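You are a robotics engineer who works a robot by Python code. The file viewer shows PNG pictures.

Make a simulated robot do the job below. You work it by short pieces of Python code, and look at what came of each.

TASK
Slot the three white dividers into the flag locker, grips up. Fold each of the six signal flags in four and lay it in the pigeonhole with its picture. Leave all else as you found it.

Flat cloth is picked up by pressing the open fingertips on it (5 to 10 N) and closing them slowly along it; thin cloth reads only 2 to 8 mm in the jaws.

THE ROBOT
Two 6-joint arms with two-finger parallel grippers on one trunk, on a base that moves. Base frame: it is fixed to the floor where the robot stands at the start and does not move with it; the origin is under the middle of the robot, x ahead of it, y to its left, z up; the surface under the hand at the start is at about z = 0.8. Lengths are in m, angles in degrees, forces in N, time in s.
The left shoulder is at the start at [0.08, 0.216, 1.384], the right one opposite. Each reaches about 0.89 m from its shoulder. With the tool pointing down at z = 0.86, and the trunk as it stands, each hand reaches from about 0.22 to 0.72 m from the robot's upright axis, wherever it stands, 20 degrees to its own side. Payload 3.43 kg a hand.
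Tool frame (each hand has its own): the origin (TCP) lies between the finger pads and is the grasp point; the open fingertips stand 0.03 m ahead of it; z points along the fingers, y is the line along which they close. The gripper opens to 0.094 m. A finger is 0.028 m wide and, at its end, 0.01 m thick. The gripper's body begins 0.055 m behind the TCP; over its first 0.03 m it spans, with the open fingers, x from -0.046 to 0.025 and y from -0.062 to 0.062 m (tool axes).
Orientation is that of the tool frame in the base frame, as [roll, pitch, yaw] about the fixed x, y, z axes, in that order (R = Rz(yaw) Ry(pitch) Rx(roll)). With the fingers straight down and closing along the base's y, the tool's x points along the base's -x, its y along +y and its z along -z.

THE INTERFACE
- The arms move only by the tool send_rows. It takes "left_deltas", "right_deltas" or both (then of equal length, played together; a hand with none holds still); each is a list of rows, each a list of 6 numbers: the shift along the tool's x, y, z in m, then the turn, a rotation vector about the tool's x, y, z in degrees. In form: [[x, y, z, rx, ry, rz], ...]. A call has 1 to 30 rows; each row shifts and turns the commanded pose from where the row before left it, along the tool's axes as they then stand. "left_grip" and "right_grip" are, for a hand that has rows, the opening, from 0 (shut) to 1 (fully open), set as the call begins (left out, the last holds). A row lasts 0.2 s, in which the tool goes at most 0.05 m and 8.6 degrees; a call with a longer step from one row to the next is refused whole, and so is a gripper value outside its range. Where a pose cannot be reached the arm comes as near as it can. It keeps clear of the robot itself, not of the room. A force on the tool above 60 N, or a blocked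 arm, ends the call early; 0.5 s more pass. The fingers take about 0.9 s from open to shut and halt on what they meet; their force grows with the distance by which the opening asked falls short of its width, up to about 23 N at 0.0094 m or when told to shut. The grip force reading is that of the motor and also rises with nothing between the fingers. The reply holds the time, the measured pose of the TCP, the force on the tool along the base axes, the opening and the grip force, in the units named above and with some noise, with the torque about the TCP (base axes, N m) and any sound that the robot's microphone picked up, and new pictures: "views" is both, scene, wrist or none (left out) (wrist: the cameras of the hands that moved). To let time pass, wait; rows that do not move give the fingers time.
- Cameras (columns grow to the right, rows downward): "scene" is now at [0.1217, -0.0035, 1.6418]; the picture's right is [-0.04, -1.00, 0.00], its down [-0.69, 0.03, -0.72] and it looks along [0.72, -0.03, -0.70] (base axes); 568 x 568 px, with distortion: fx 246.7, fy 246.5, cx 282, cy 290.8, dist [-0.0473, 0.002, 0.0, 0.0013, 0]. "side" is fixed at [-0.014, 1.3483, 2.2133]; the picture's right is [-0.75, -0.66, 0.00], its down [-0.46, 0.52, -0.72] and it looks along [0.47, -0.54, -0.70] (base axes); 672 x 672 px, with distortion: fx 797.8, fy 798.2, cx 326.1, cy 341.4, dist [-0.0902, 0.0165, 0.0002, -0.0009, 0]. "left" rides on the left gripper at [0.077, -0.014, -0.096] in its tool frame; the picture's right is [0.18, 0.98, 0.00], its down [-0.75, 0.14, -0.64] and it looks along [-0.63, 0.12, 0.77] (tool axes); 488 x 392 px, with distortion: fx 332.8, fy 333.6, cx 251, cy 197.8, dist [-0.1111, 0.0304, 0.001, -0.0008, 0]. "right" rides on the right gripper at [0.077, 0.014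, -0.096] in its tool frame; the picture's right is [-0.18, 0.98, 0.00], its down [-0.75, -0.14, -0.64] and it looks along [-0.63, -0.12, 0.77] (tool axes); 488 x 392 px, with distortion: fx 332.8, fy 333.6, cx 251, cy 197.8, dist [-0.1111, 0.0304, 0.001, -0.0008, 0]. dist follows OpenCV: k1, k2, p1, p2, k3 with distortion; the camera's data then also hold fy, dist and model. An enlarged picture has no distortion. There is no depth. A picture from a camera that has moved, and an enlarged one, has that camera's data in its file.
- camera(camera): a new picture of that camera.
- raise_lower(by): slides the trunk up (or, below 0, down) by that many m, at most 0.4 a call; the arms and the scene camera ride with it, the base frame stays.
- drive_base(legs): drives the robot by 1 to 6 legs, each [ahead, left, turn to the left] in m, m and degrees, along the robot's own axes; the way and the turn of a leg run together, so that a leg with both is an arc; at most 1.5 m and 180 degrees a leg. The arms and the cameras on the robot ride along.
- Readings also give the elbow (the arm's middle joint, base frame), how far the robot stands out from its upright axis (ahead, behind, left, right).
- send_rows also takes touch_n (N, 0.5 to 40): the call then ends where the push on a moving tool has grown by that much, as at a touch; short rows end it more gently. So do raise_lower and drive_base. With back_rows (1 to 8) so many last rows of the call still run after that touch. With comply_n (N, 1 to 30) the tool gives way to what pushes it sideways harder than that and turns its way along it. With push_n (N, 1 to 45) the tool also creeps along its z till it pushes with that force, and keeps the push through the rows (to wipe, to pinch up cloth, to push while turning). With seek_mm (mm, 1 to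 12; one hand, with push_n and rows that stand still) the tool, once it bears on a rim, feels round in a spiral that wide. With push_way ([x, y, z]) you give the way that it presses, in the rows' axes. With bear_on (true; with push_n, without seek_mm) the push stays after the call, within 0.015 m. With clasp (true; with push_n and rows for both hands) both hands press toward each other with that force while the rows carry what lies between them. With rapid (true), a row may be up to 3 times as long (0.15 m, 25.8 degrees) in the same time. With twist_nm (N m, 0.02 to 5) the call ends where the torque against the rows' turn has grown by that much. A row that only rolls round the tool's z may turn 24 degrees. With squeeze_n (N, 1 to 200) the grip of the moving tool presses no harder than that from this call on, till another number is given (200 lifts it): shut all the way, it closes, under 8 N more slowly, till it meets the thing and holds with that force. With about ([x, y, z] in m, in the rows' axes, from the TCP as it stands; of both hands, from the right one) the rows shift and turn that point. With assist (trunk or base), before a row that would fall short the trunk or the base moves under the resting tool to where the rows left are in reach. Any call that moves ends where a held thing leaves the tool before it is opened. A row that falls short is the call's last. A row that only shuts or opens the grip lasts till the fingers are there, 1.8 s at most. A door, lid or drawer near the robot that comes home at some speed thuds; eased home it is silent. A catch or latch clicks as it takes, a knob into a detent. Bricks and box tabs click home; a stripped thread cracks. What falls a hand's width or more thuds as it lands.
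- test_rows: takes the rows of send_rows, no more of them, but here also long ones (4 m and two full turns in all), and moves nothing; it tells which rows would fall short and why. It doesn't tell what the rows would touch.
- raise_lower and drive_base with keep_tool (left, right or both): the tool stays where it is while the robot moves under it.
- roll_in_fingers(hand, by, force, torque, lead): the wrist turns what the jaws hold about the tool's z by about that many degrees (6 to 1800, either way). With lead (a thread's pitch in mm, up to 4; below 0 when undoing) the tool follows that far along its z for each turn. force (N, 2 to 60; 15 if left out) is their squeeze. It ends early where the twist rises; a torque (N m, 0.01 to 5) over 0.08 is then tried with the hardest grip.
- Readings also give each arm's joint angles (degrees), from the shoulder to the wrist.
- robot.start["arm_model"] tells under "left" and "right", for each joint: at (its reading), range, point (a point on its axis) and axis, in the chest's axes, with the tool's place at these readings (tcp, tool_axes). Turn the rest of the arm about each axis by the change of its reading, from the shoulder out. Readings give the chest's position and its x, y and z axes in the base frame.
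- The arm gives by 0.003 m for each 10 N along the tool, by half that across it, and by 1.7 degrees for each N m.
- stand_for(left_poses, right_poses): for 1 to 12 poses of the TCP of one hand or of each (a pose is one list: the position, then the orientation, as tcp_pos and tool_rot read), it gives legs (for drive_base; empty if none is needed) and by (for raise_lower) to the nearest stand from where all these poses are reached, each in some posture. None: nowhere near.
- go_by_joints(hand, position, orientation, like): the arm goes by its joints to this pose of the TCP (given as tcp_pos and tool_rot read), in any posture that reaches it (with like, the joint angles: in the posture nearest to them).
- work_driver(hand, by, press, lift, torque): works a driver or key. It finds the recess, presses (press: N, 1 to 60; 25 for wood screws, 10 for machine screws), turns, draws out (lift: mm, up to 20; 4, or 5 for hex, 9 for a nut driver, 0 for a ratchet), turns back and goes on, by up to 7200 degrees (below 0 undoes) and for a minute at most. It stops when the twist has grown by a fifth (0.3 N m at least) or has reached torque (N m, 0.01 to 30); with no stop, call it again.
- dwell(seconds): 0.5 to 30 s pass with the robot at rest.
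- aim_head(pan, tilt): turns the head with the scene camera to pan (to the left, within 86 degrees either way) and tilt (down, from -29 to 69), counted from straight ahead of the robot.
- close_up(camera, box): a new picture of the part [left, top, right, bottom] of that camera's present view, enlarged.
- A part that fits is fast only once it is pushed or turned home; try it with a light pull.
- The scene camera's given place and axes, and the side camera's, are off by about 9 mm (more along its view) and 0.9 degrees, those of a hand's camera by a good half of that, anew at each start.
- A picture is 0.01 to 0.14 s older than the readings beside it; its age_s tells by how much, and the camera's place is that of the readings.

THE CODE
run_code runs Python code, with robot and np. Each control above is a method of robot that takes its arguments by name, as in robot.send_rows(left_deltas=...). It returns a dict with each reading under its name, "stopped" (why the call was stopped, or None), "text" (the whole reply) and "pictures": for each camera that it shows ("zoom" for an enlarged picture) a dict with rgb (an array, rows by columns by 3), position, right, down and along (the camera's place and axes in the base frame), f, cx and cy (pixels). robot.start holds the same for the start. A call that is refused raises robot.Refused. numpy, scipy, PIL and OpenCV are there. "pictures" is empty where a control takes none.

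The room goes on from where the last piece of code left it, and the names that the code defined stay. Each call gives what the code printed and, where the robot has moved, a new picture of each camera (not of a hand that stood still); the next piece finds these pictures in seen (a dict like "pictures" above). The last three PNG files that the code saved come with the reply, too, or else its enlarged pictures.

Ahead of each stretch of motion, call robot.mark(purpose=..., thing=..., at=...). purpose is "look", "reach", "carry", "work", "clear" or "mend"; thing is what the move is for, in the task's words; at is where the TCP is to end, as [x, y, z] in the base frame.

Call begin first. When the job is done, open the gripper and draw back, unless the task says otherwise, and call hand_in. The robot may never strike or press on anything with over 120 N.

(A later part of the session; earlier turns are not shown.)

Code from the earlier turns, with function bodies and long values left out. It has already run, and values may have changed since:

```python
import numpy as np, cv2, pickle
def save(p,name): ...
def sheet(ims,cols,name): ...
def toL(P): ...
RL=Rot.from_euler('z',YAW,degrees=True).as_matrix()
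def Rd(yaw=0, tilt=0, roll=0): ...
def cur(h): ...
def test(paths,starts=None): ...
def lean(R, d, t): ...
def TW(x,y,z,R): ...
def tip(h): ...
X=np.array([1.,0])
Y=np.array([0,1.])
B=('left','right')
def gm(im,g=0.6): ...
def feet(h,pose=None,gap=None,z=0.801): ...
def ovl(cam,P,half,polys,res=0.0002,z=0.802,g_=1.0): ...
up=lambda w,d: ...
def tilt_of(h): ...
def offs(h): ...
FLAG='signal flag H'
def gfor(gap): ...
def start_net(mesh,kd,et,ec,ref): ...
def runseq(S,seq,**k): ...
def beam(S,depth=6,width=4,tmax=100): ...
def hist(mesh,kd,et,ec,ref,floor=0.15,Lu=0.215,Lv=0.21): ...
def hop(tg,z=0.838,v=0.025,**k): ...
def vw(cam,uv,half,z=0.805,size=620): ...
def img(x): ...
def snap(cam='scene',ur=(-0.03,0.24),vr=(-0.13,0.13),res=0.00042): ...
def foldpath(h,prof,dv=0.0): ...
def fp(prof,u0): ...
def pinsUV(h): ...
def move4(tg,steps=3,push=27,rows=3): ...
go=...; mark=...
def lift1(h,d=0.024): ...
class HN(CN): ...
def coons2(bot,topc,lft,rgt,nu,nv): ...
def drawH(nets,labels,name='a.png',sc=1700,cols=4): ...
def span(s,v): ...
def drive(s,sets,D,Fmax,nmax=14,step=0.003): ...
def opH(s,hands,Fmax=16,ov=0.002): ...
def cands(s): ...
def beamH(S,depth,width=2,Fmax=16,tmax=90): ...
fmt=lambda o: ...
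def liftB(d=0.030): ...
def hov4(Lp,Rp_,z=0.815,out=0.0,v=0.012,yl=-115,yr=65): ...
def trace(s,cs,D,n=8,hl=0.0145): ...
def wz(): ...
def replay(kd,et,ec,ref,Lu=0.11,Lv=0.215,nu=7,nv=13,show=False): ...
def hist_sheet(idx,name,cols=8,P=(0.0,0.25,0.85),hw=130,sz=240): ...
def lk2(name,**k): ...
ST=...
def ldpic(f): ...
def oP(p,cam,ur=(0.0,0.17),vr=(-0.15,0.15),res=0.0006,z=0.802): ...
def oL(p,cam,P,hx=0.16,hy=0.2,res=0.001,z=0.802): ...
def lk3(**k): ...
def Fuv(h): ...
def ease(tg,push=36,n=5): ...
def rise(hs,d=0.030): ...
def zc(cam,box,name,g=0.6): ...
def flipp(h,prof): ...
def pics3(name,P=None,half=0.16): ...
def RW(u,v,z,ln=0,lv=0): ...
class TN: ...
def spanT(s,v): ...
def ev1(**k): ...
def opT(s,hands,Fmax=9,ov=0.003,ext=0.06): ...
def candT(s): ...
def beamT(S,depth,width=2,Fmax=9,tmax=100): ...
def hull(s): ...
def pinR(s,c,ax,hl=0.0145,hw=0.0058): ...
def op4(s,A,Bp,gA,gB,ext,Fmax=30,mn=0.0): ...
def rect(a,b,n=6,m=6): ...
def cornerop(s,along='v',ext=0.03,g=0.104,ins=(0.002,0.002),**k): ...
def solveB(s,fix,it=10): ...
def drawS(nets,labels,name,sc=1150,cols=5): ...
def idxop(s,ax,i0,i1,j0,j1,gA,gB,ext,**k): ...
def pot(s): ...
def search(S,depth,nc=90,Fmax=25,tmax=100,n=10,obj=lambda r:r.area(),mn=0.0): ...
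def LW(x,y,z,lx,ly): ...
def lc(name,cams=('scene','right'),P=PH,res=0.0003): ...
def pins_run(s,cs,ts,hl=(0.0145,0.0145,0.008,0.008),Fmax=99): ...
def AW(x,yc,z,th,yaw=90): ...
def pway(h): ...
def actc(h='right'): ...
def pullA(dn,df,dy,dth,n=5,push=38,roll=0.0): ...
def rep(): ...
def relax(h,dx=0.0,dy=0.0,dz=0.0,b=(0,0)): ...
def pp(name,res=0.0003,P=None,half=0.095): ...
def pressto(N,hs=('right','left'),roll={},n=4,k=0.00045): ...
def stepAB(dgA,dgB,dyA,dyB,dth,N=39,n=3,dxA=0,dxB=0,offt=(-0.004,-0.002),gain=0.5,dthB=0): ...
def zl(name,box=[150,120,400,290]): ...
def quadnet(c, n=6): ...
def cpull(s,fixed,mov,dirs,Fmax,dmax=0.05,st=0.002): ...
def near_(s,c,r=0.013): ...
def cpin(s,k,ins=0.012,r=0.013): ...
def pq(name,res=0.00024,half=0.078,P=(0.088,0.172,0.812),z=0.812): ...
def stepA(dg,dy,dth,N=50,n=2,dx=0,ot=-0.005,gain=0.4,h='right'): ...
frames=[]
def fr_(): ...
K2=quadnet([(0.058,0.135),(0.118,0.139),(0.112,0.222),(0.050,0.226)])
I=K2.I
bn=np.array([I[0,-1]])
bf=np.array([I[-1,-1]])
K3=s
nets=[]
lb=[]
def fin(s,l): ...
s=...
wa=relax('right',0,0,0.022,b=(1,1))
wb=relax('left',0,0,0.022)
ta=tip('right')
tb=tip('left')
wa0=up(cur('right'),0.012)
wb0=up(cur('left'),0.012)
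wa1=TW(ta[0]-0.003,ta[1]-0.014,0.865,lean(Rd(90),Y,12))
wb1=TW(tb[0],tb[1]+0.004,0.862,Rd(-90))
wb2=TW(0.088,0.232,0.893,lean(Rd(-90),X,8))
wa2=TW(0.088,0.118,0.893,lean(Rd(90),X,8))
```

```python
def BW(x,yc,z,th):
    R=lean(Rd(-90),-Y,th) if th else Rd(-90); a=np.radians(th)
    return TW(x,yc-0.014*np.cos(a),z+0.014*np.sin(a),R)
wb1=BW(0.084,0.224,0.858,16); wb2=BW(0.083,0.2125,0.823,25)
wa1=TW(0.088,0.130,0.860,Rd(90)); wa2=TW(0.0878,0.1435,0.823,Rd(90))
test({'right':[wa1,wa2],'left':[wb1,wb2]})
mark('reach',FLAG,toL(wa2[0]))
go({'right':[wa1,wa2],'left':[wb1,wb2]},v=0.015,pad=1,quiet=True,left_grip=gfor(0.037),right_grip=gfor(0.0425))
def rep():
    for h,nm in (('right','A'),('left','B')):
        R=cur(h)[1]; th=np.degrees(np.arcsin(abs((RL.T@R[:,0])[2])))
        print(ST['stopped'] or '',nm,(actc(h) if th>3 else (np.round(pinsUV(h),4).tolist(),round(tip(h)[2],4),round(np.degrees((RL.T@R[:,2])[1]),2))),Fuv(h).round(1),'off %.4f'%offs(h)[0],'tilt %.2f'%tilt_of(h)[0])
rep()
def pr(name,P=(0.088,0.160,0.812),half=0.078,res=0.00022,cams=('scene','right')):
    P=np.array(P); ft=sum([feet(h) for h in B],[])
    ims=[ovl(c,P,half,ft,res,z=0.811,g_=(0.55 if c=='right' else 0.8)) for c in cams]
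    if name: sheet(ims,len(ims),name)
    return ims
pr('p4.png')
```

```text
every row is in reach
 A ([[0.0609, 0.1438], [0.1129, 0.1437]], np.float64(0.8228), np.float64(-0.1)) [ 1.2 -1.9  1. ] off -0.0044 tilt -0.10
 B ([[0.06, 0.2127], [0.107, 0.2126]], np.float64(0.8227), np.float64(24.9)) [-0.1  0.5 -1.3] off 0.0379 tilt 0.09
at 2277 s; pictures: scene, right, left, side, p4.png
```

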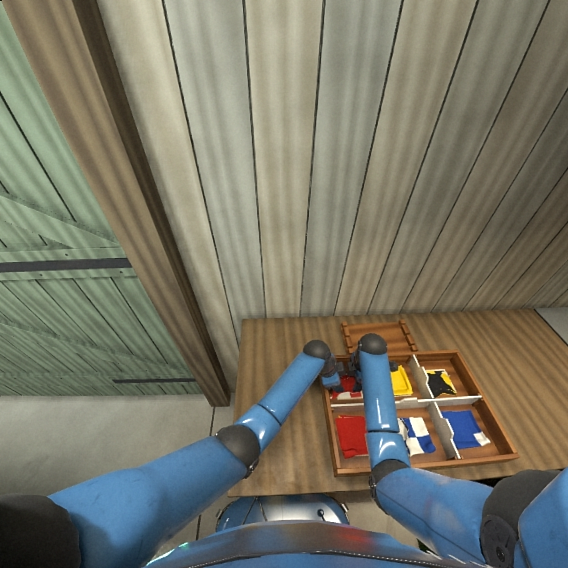

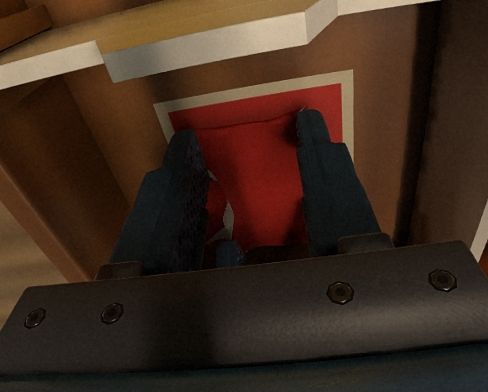

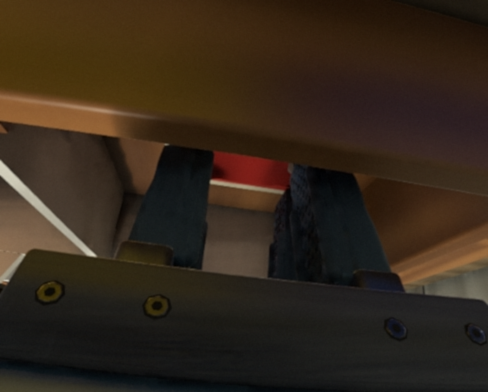

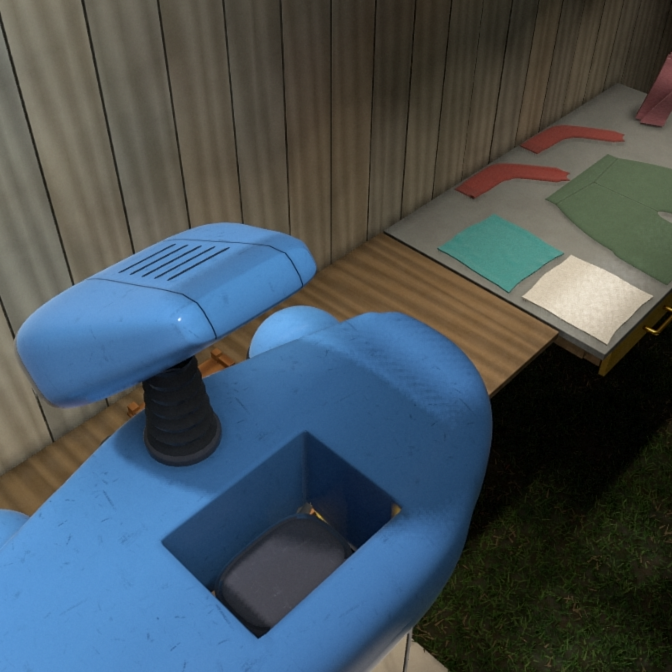

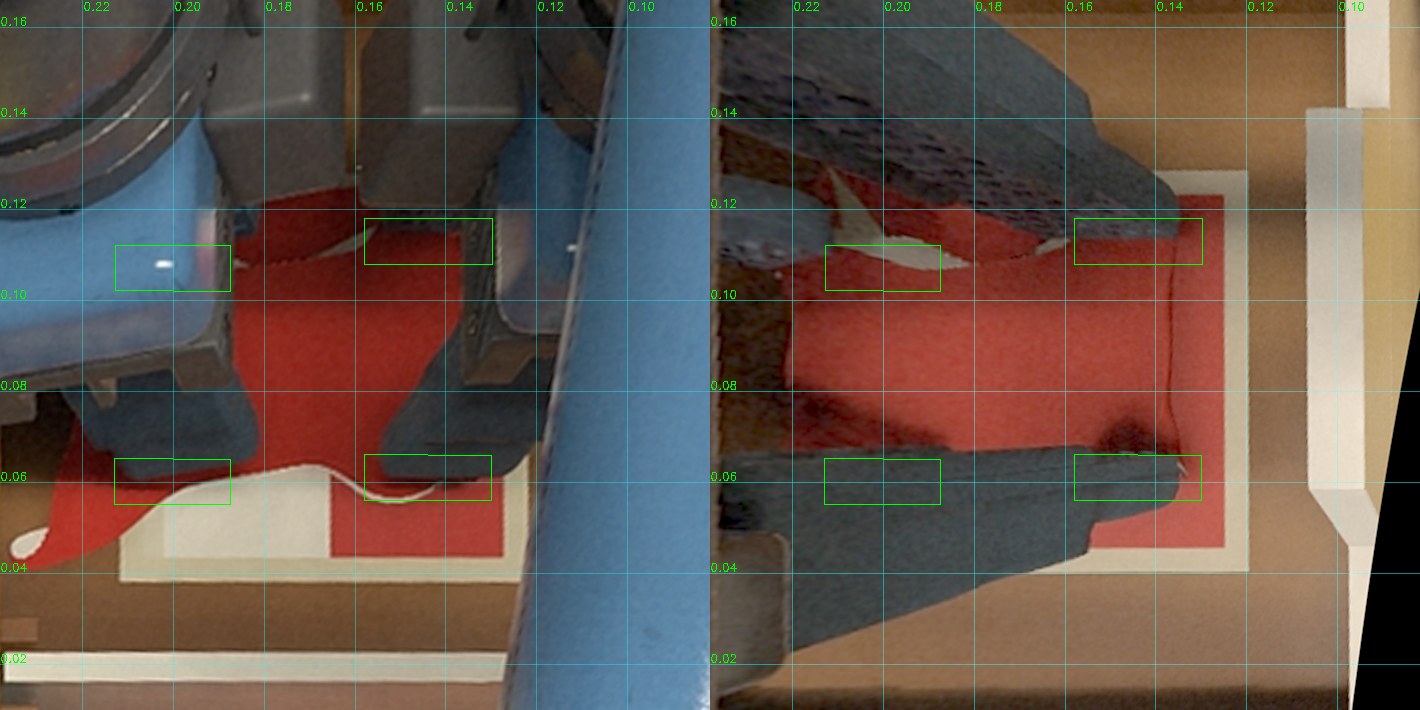

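```python
wa=TW(0.0880,0.1432,0.8128,Rd(90)); wb=BW(0.0828,0.2125,0.8128,25.5)
mark('work',FLAG,toL(wa[0]))
go({'right':[wa],'left':[wb]},n=4,pad=1,quiet=True); rep()
pressto(26,roll={'right':-0.6,'left':-0.6},k=0.00055)
```

```text
A ([[0.0623, 0.1434], [0.1143, 0.1433]], np.float64(0.8123), np.float64(-0.1)) [ 0.1 -0.4  1.2] off 0.0562 tilt -0.10
 B ([[0.0593, 0.2123], [0.1063, 0.2122]], np.float64(0.8132), np.float64(25.4)) [ 0.3 -0.5  0.1] off 0.0295 tilt 0.00
 A ([[0.0626, 0.1434], [0.1146, 0.1435]], np.float64(0.8105), np.float64(-0.1)) [-1.8 -0.7 21.2] off 0.0014 tilt -0.10
 B ([[0.0593, 0.2121], [0.1063, 0.212]], np.float64(0.8101), np.float64(25.9)) [-0.5  2.5 15.2] off 0.0084 tilt -0.00
at 2280 s; pictures: scene, right, left, side
```

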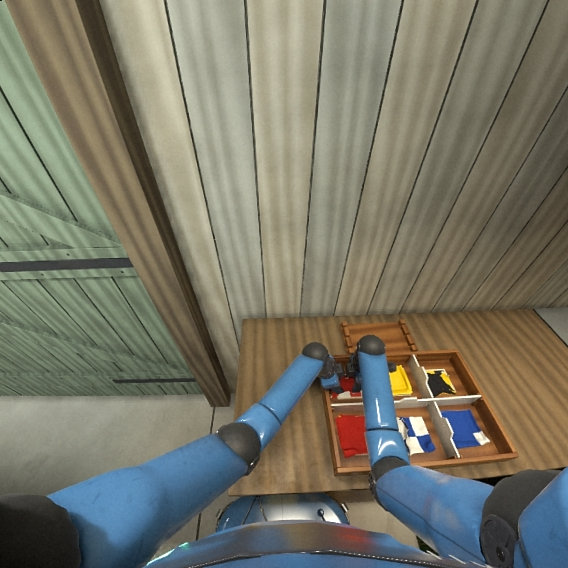

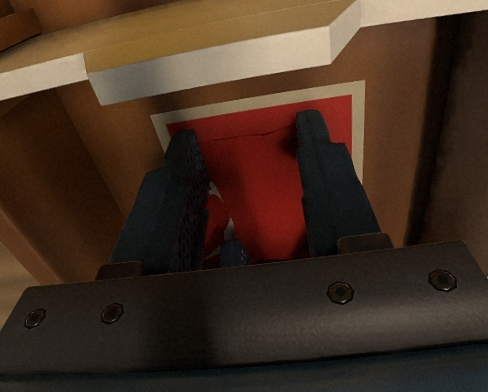

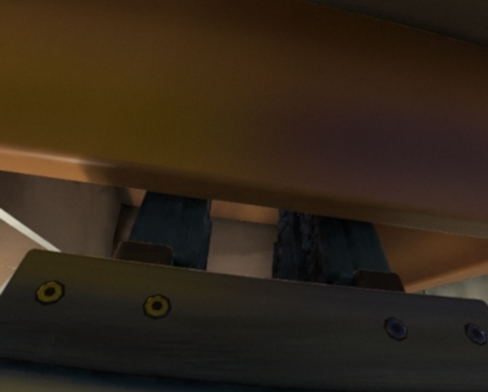

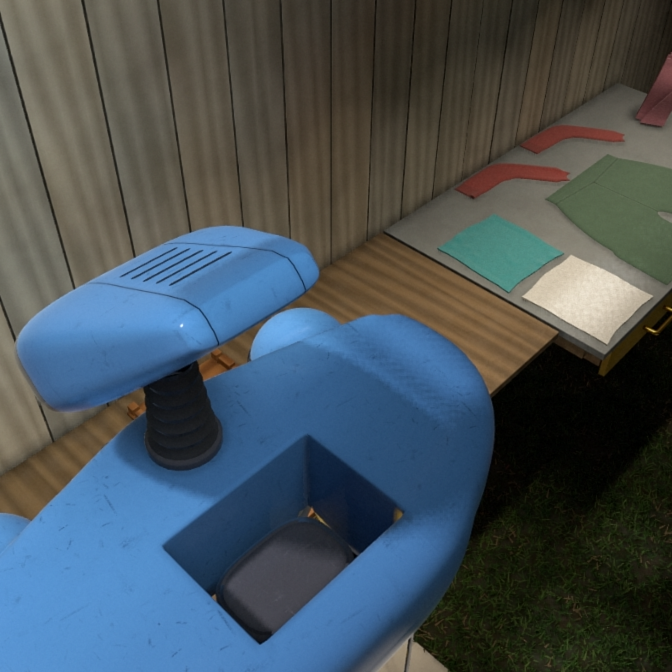

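```python
def press2(Ns,roll,dx=-0.002,k=0.0005):
    w={}
    for h,N in Ns.items():
        p,R=cur(h); F=Fuv(h); dz=-float(np.clip((N-F[2])*k,-0.015,0.015)); Rn=lean(R,X,roll[h]) if roll.get(h) else R
        w[h]=[(p+0.03*R[:,2]-0.03*Rn[:,2]+RL@np.array([dx+F[0]/2500,F[1]/2500,dz]),Rn)]
    go(w,n=4,pad=2,quiet=True); rep()
press2({'right':49,'left':37},{'right':-0.55,'left':-0.45})
frames=[]
def fr_(): frames.append(np.vstack(pr(None,P=(0.088,0.155,0.812),half=0.062,res=0.00026)))
fr_()
stepA(0.011,-0.008,-1.0,N=50,n=3,ot=-0.003); fr_()
sheet(frames[-2:],2,'p5.png')
```

```text
A ([[0.0624, 0.1434], [0.1144, 0.1435]], np.float64(0.8104), np.float64(-0.4)) [ 0.8 -2.7 48.2] off -0.0070 tilt 0.00
 B ([[0.0592, 0.2121], [0.1062, 0.2121]], np.float64(0.81), np.float64(26.5)) [ 1.9  1.7 33.4] off -0.0031 tilt 0.18
 A ([[0.0583, 0.1421], [0.1181, 0.1424]], np.float64(0.8104), np.float64(-0.2)) [-0.9 11.5 47.9] off -0.0063 tilt -0.00
 B ([[0.0592, 0.2122], [0.1062, 0.2122]], np.float64(0.81), np.float64(26.8)) [ 2.7 -1.9 30.3] off -0.0042 tilt 0.18
   lag 0.0032
at 2282 s; pictures: scene, right, side, p5.png
```

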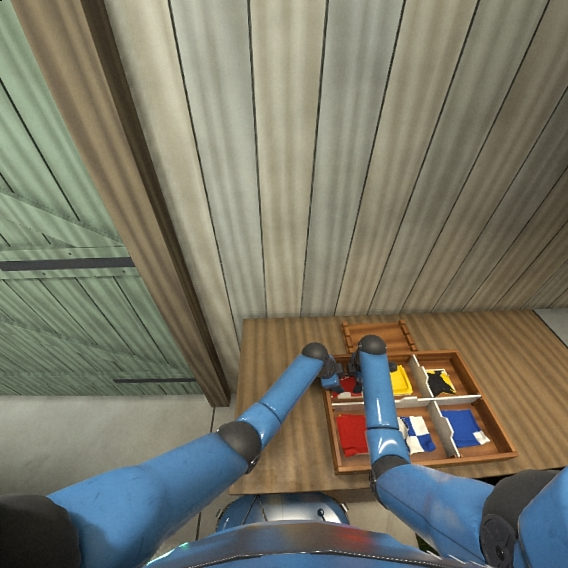

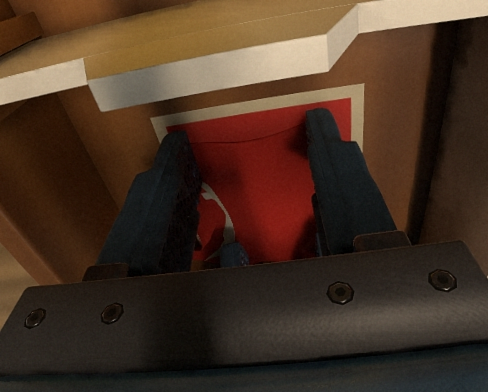

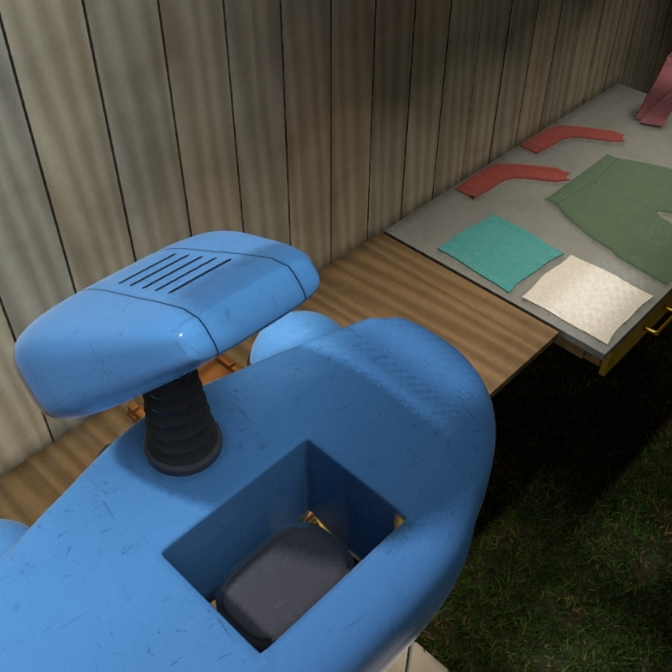

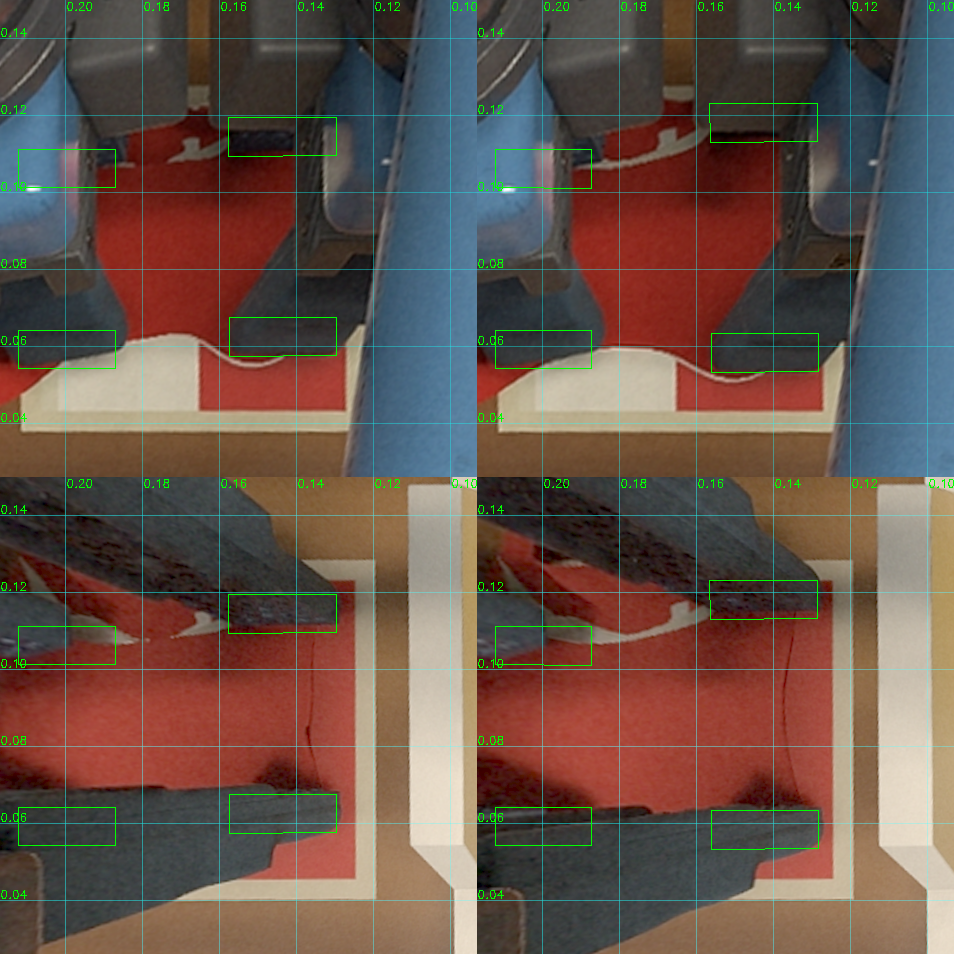

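```python
stepA(0.011,-0.007,-0.4,N=50,n=3,ot=-0.003); fr_()
stepA(0.011,-0.005,0,N=50,n=3,ot=-0.003); fr_()
sheet(frames[-3:],3,'p5.png')
```

```text
A ([[0.055, 0.1379], [0.1222, 0.1387]], np.float64(0.8103), np.float64(-0.0)) [-0.  18.9 47.3] off -0.0051 tilt -0.10
 B ([[0.0592, 0.2121], [0.106, 0.2121]], np.float64(0.81), np.float64(27.0)) [ 2.9 -3.5 28.9] off -0.0046 tilt 0.18
   lag 0.0036
 A ([[0.0501, 0.1339], [0.1247, 0.1349]], np.float64(0.8102), np.float64(0.0)) [-3.4 21.6 50.4] off 0.0033 tilt 0.10
 B ([[0.0592, 0.2118], [0.106, 0.2119]], np.float64(0.81), np.float64(27.1)) [ 1.4 -3.9 27.5] off 0.0026 tilt -0.00
   lag 0.0036
at 2284 s; pictures: scene, right, side, p5.png
```

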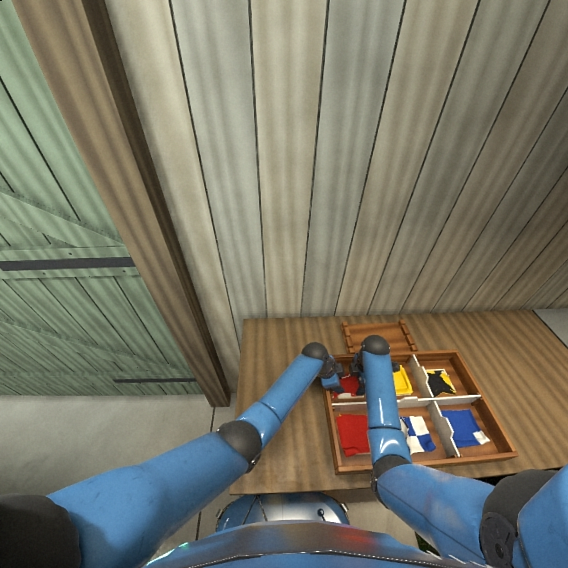

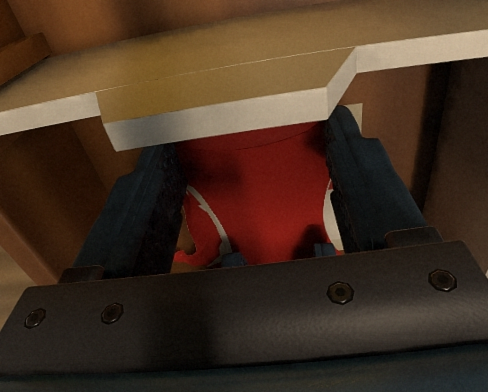

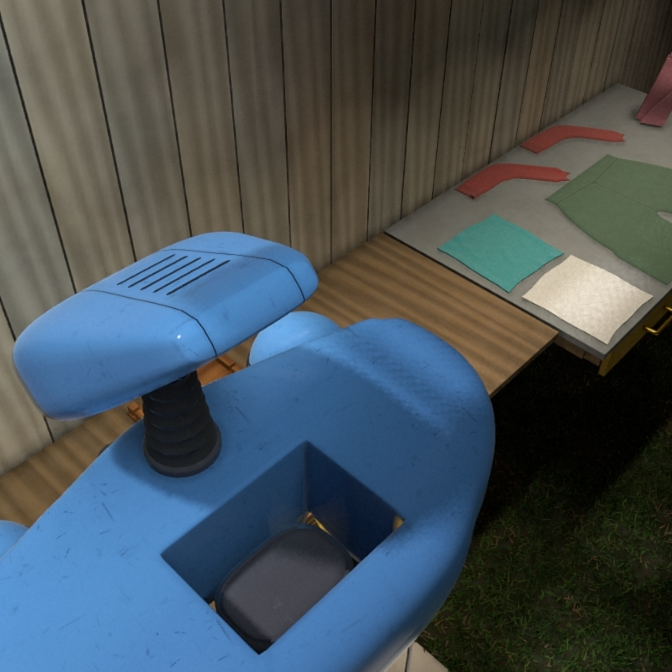

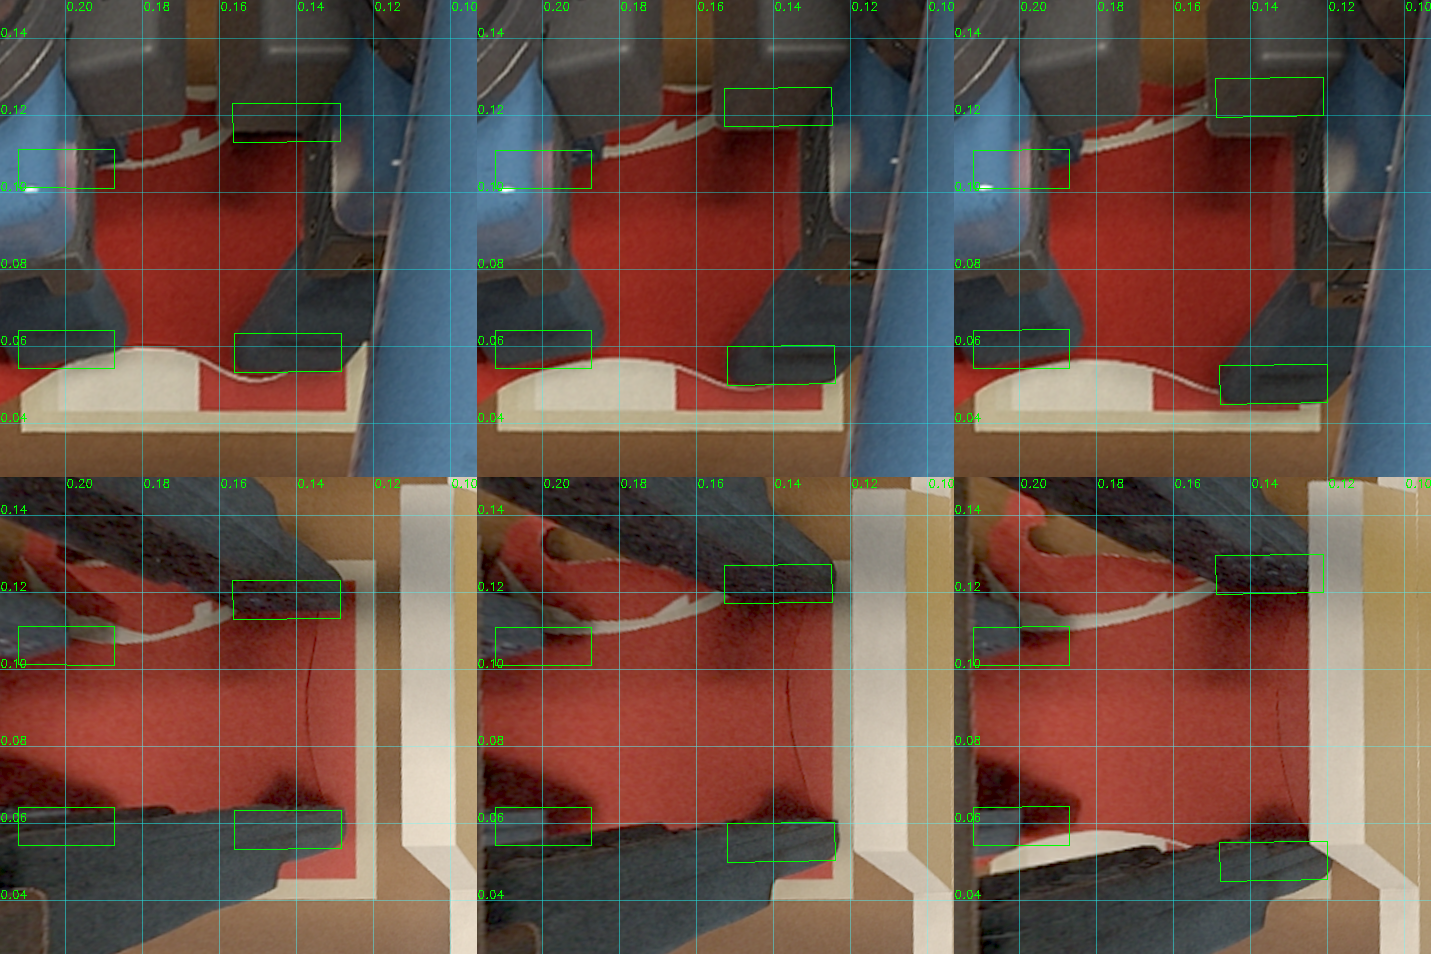

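```python
stepA(0.010,-0.002,0,N=51,n=3,ot=-0.004); fr_()
stepA(0.0,-0.007,0,N=51,n=5,ot=-0.004); fr_()
sheet(frames[-3:],3,'p5.png')
```

```text
A ([[0.0525, 0.1291], [0.1309, 0.1302]], np.float64(0.8096), np.float64(0.31)) [-8.9  4.4 21.4] off 0.0172 tilt 0.50
 B ([[0.0602, 0.2111], [0.1066, 0.2111]], np.float64(0.81), np.float64(26.4)) [-3.8  1.5 36.9] off 0.0065 tilt -0.09
   lag 0.0062
 A ([[0.0525, 0.129], [0.1309, 0.1302]], np.float64(0.8096), np.float64(0.31)) [-14.5   6.9  25.9] off 0.0188 tilt 0.60
 B ([[0.0602, 0.2111], [0.1066, 0.2111]], np.float64(0.81), np.float64(26.4)) [-3.8  1.5 36.9] off 0.0065 tilt -0.09
at 2289 s; pictures: scene, right, side, p5.png
```

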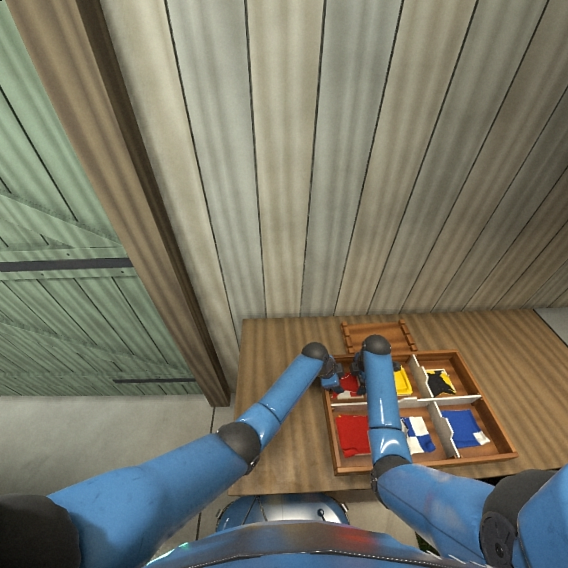

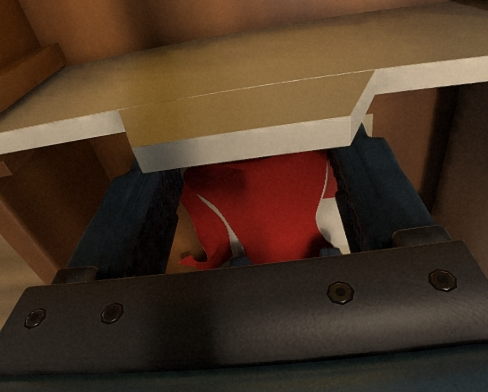

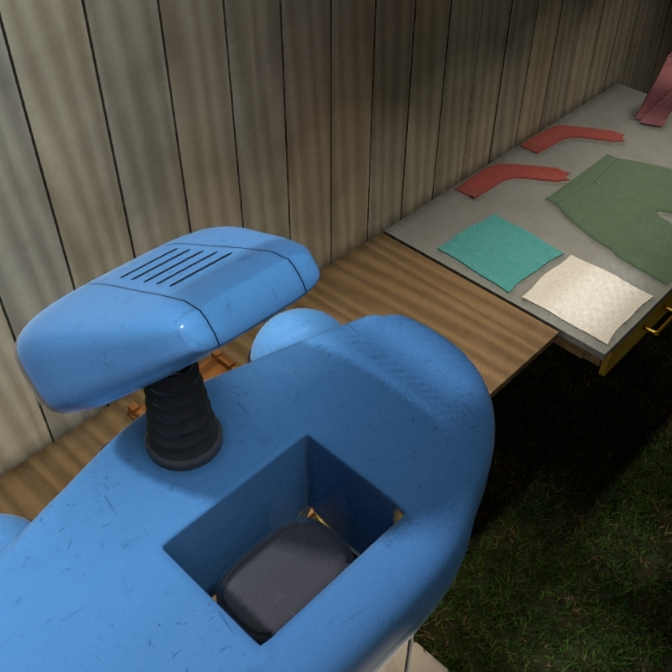

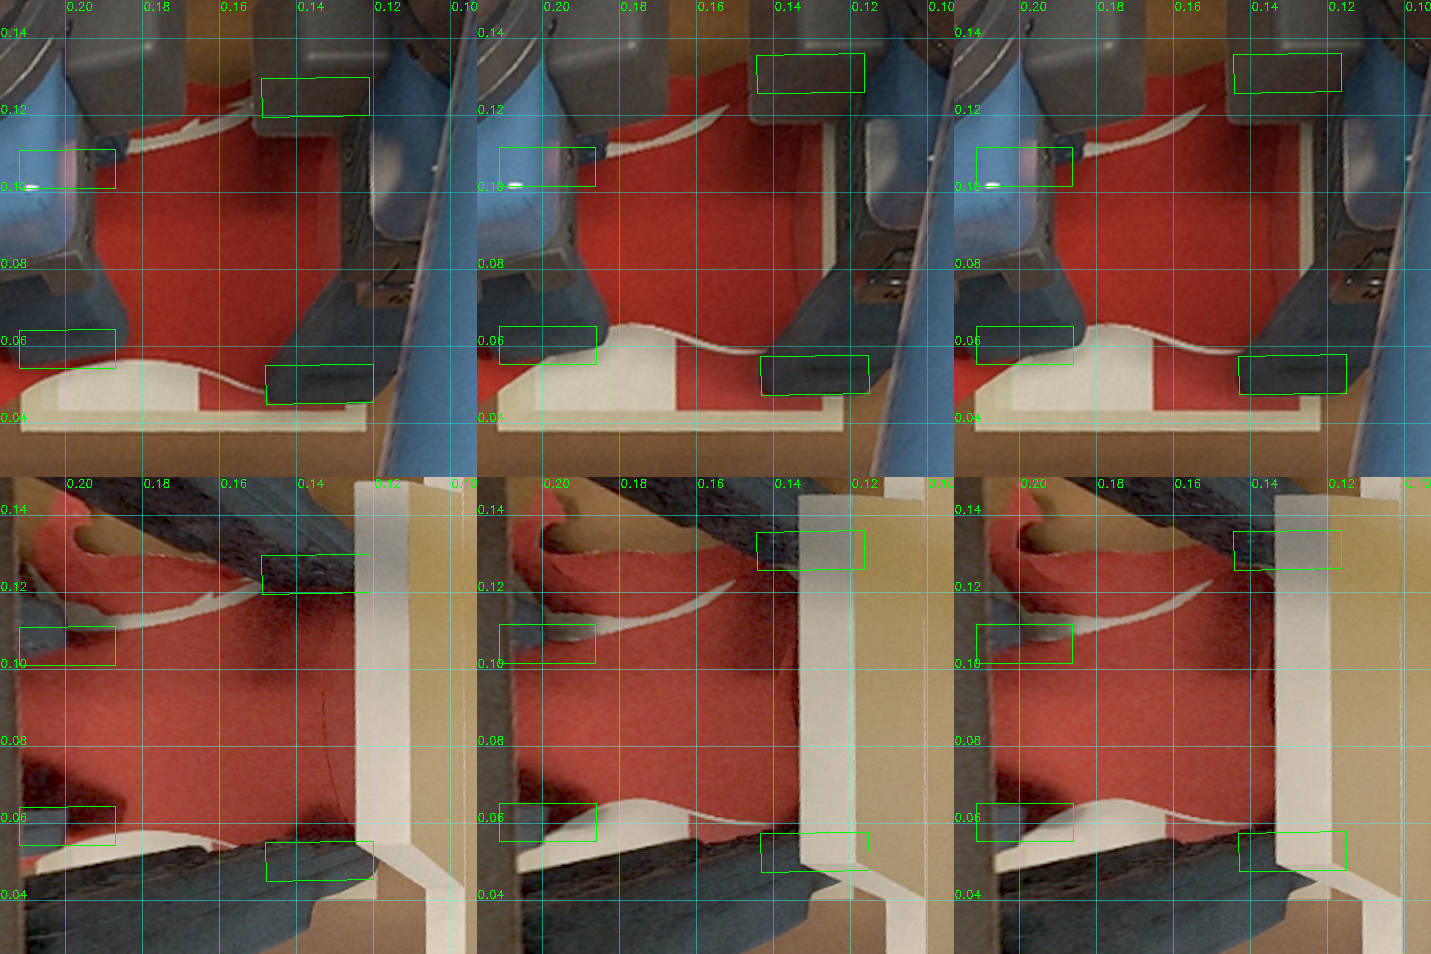

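```python
print(ST['text'])
```

```text
time_s: 2288.7
left_tcp_pos: [0.8837, 0.8318, 0.8431]
left_tool_rot: [-179.9, 26.4, 87.0]
left_ft_force: [-3.7, 1.7, 36.9]
left_mean force: [-3.67, 1.69, 36.74]
left_moment: [0.11, -0.14, 0.01]
left_finger_gap: 0.0364
left_grasp_force: 0.1
left_joint angles: [-39.2, 27.7, 0.0, 56.7, 21.8, -68.8, -56.0]
left_elbow: [0.66, 1.131, 1.093]
right_tcp_pos: [0.8872, 0.749, 0.8396]
right_tool_rot: [-179.4, 0.3, -92.2]
right_ft_force: [-14.1, 7.7, 25.9]
right_mean force: [-14.22, 7.7, 25.92]
right_moment: [0.37, -0.09, 0.11]
right_finger_gap: 0.0684
right_grasp_force: 0.1
right_joint angles: [9.6, 8.4, 0.0, 88.1, 0.5, -96.3, -100.2]
right_elbow: [0.576, 0.816, 1.043]
right joints allow a turn about the tool's z of: [270.0, -70.0]
trunk travel left (down, up): [-0.728, 0.112]
robot x, y, heading: [0.4174, 1.0543, -3.0]
stands out: [0.53, 0.36, 0.34, 0.39]
chest position: [0.4156, 1.057, 1.3962]
chest axes: [[0.9987, -0.0516, 0.0035], [0.0516, 0.9987, -0.0017], [-0.0034, 0.0019, 1.0]]
head pan, tilt: [-2.2, 44.0]
stops so far: 1
at 2289 s; pictures: none, as the robot has not moved
```

```python
for d in ([0,0,0],[0,0,-0.012],[0,-0.012,0],[-0.012,0,0],[-0.01,-0.012,-0.015],[-0.02,-0.03,-0.03]):
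    p,R=cur('right'); v=R.T@(RL@np.array(d,float))
    print(d,robot.test_rows(right_deltas=[[*map(float,v),0,0,0]])['text'])
for j in robot.start['arm_model']['right']['joints'] if 'joints' in robot.start['arm_model']['right'] else robot.start['arm_model']['right']: print(j)
```

```text
[0, 0, 0] every row is in reach
[0, 0, -0.012] every row is in reach
[0, -0.012, 0] every row is in reach
[-0.012, 0, 0] every row is in reach
[-0.01, -0.012, -0.015] every row is in reach
[-0.02, -0.03, -0.03] every row is in reach
at
range
point
axis
slides
tcp
tool_axes
at 2292 s; pictures: scene, right, left, side
```

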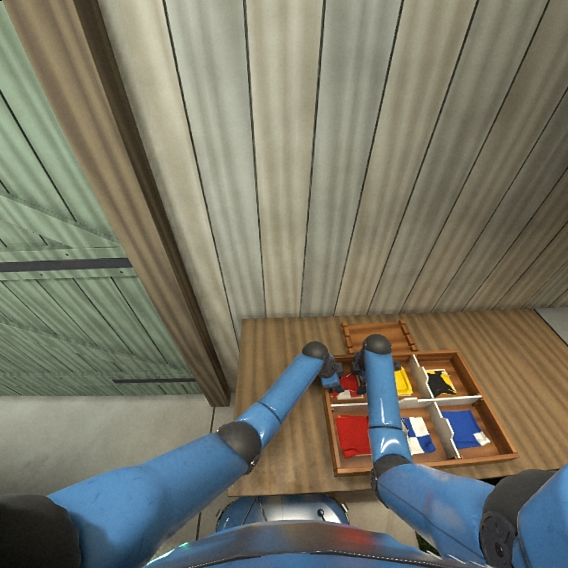

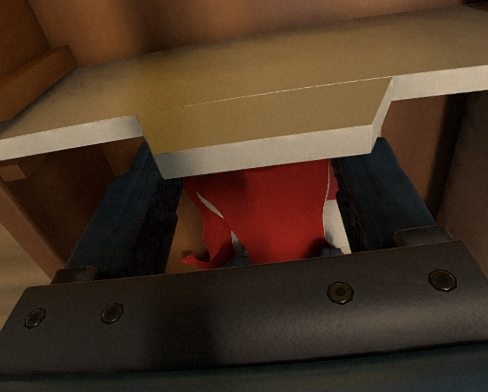

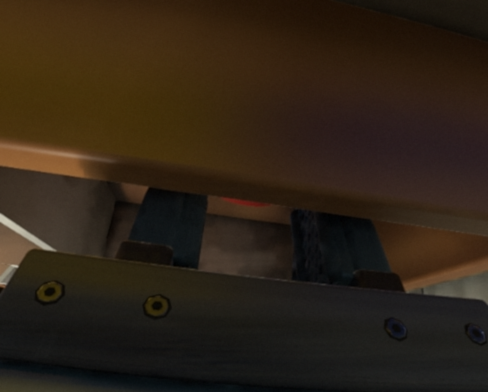

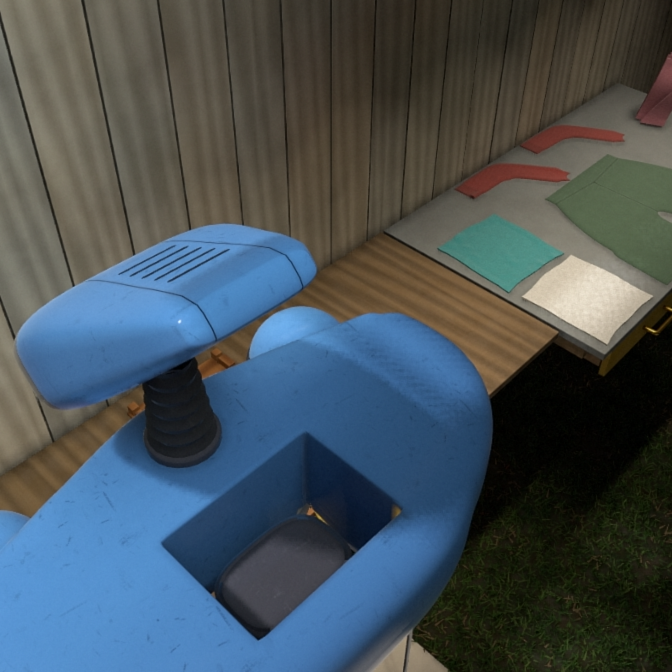

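```python
ST=robot.dwell(seconds=0.5); print(ST['text']); rep()
m=robot.start['arm_model']['right']; print(m['range'],m['at'],m['slides'])
pr('p4.png')
```

```text
time_s: 2293.1
left_tcp_pos: [0.8869, 0.8302, 0.8435]
left_tool_rot: [-179.9, 26.3, 87.0]
left_ft_force: [1.1, -0.3, 2.9]
left_mean force: [1.13, -0.25, 2.8]
left_moment: [-0.35, 0.08, -0.14]
left_finger_gap: 0.037
left_grasp_force: 0.2
left_joint angles: [-39.2, 27.8, 0.0, 56.9, 21.7, -69.0, -55.9]
left_elbow: [0.661, 1.13, 1.093]
right_tcp_pos: [0.8911, 0.7472, 0.8395]
right_tool_rot: [-179.4, 0.6, -92.2]
right_ft_force: [0.7, 0.1, 4.4]
right_mean force: [0.64, 0.25, 4.3]
right_moment: [0.03, 0.39, -0.18]
right_finger_gap: 0.0692
right_grasp_force: 0.4
right_joint angles: [9.8, 8.6, 0.0, 88.2, 0.7, -96.3, -100.5]
right_elbow: [0.577, 0.815, 1.044]
trunk travel left (down, up): [-0.728, 0.112]
robot x, y, heading: [0.4174, 1.0543, -3.0]
stands out: [0.54, 0.36, 0.34, 0.39]
chest position: [0.4194, 1.0551, 1.3963]
chest axes: [[0.9987, -0.0515, 0.0004], [0.0515, 0.9987, -0.0004], [-0.0004, 0.0004, 1.0]]
head pan, tilt: [-2.2, 44.0]
stops so far: 1
 A ([[0.0561, 0.1275], [0.1353, 0.1288]], np.float64(0.8095), np.float64(0.61)) [0.7 0.1 4.4] off -0.0952 tilt 0.60
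 B ([[0.0632, 0.2097], [0.1102, 0.2098]], np.float64(0.8104), np.float64(26.3)) [ 1.1 -0.2  2.9] off -0.0268 tilt -0.09
[[-107.0, 107.0], [-66.0, 124.0], [0.0, 0.0], [2.0, 147.0], [-164.0, 164.0], [-115.0, 115.0], [-172.0, 172.0]] [7.6, 28.15, 0.0, 85.24, 0.0, -113.43, -7.63] [False, False, False, False, False, False, False]
at 2293 s; pictures: scene, side, p4.png
```

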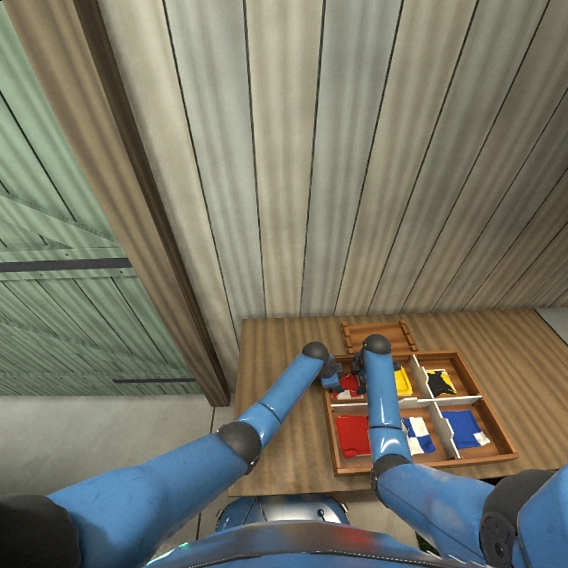

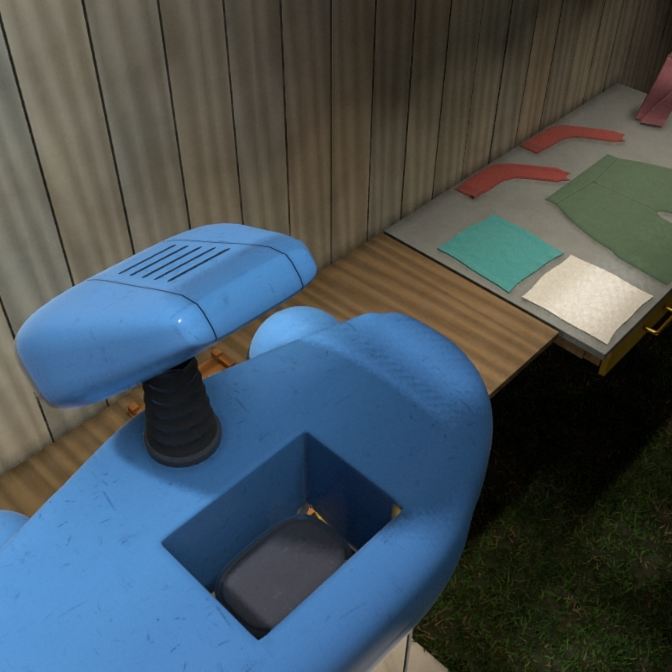

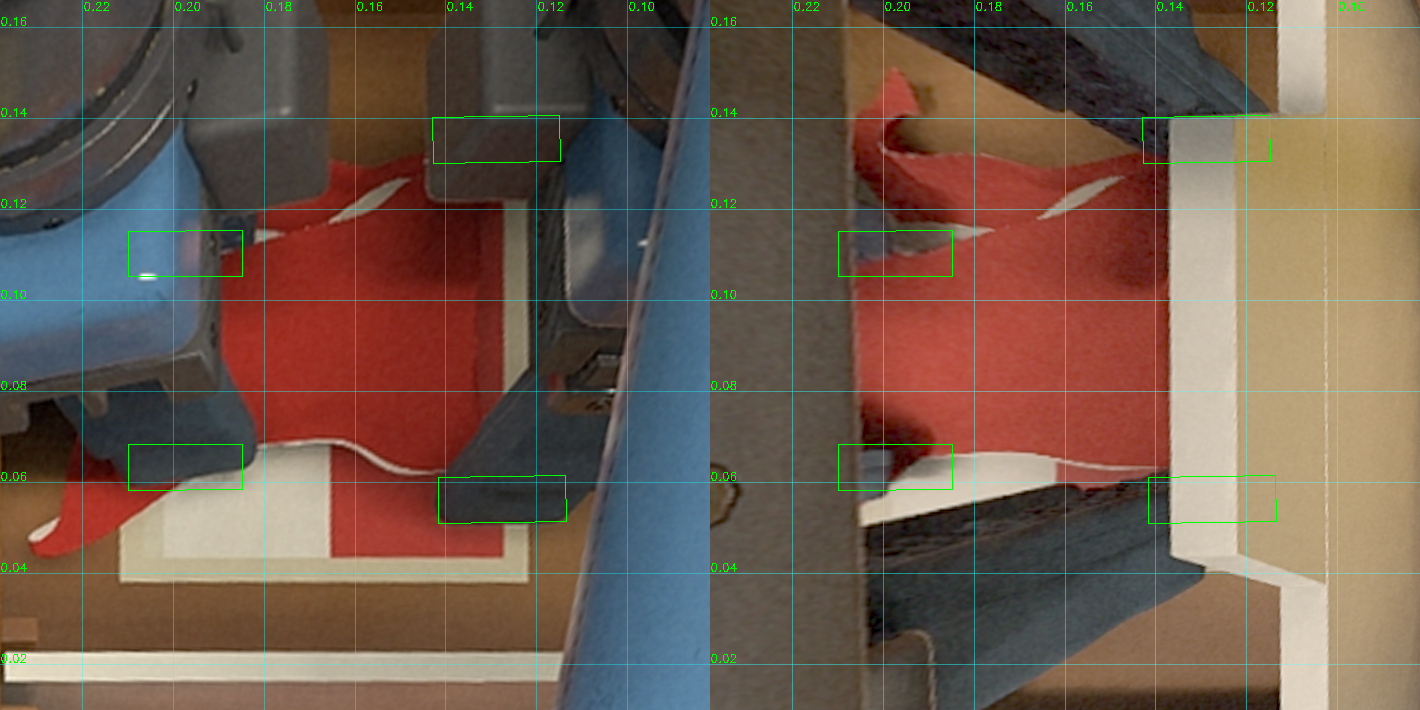

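```python
t=tip('right'); w0=up(cur('right'),0.008); w1=TW(0.096,0.131,0.826,Rd(90)); w2=TW(0.096,0.1405,0.826,Rd(90))
mark('mend',FLAG,toL(w2[0]))
go({'right':[w0,w1,w2]},v=0.005,pad=1,quiet=True); rep()
pr('p4.png')
r=robot.close_up(camera='right',box=[120,70,380,270]); save(cv2.resize(gm(r['pictures']['zoom']['rgb'],0.55),(1040,800),interpolation=cv2.INTER_CUBIC),'z1.png')
```

```text
A ([[0.0565, 0.1393], [0.1355, 0.14]], np.float64(0.8244), np.float64(0.1)) [ 1.3 -0.6  0.4] off -0.0232 tilt 0.40
 B ([[0.0632, 0.2097], [0.1102, 0.2097]], np.float64(0.8104), np.float64(26.2)) [0.8 0.3 3.7] off -0.0337 tilt -0.18
at 2295 s; pictures: scene, right, side, p4.png, z1.png
```

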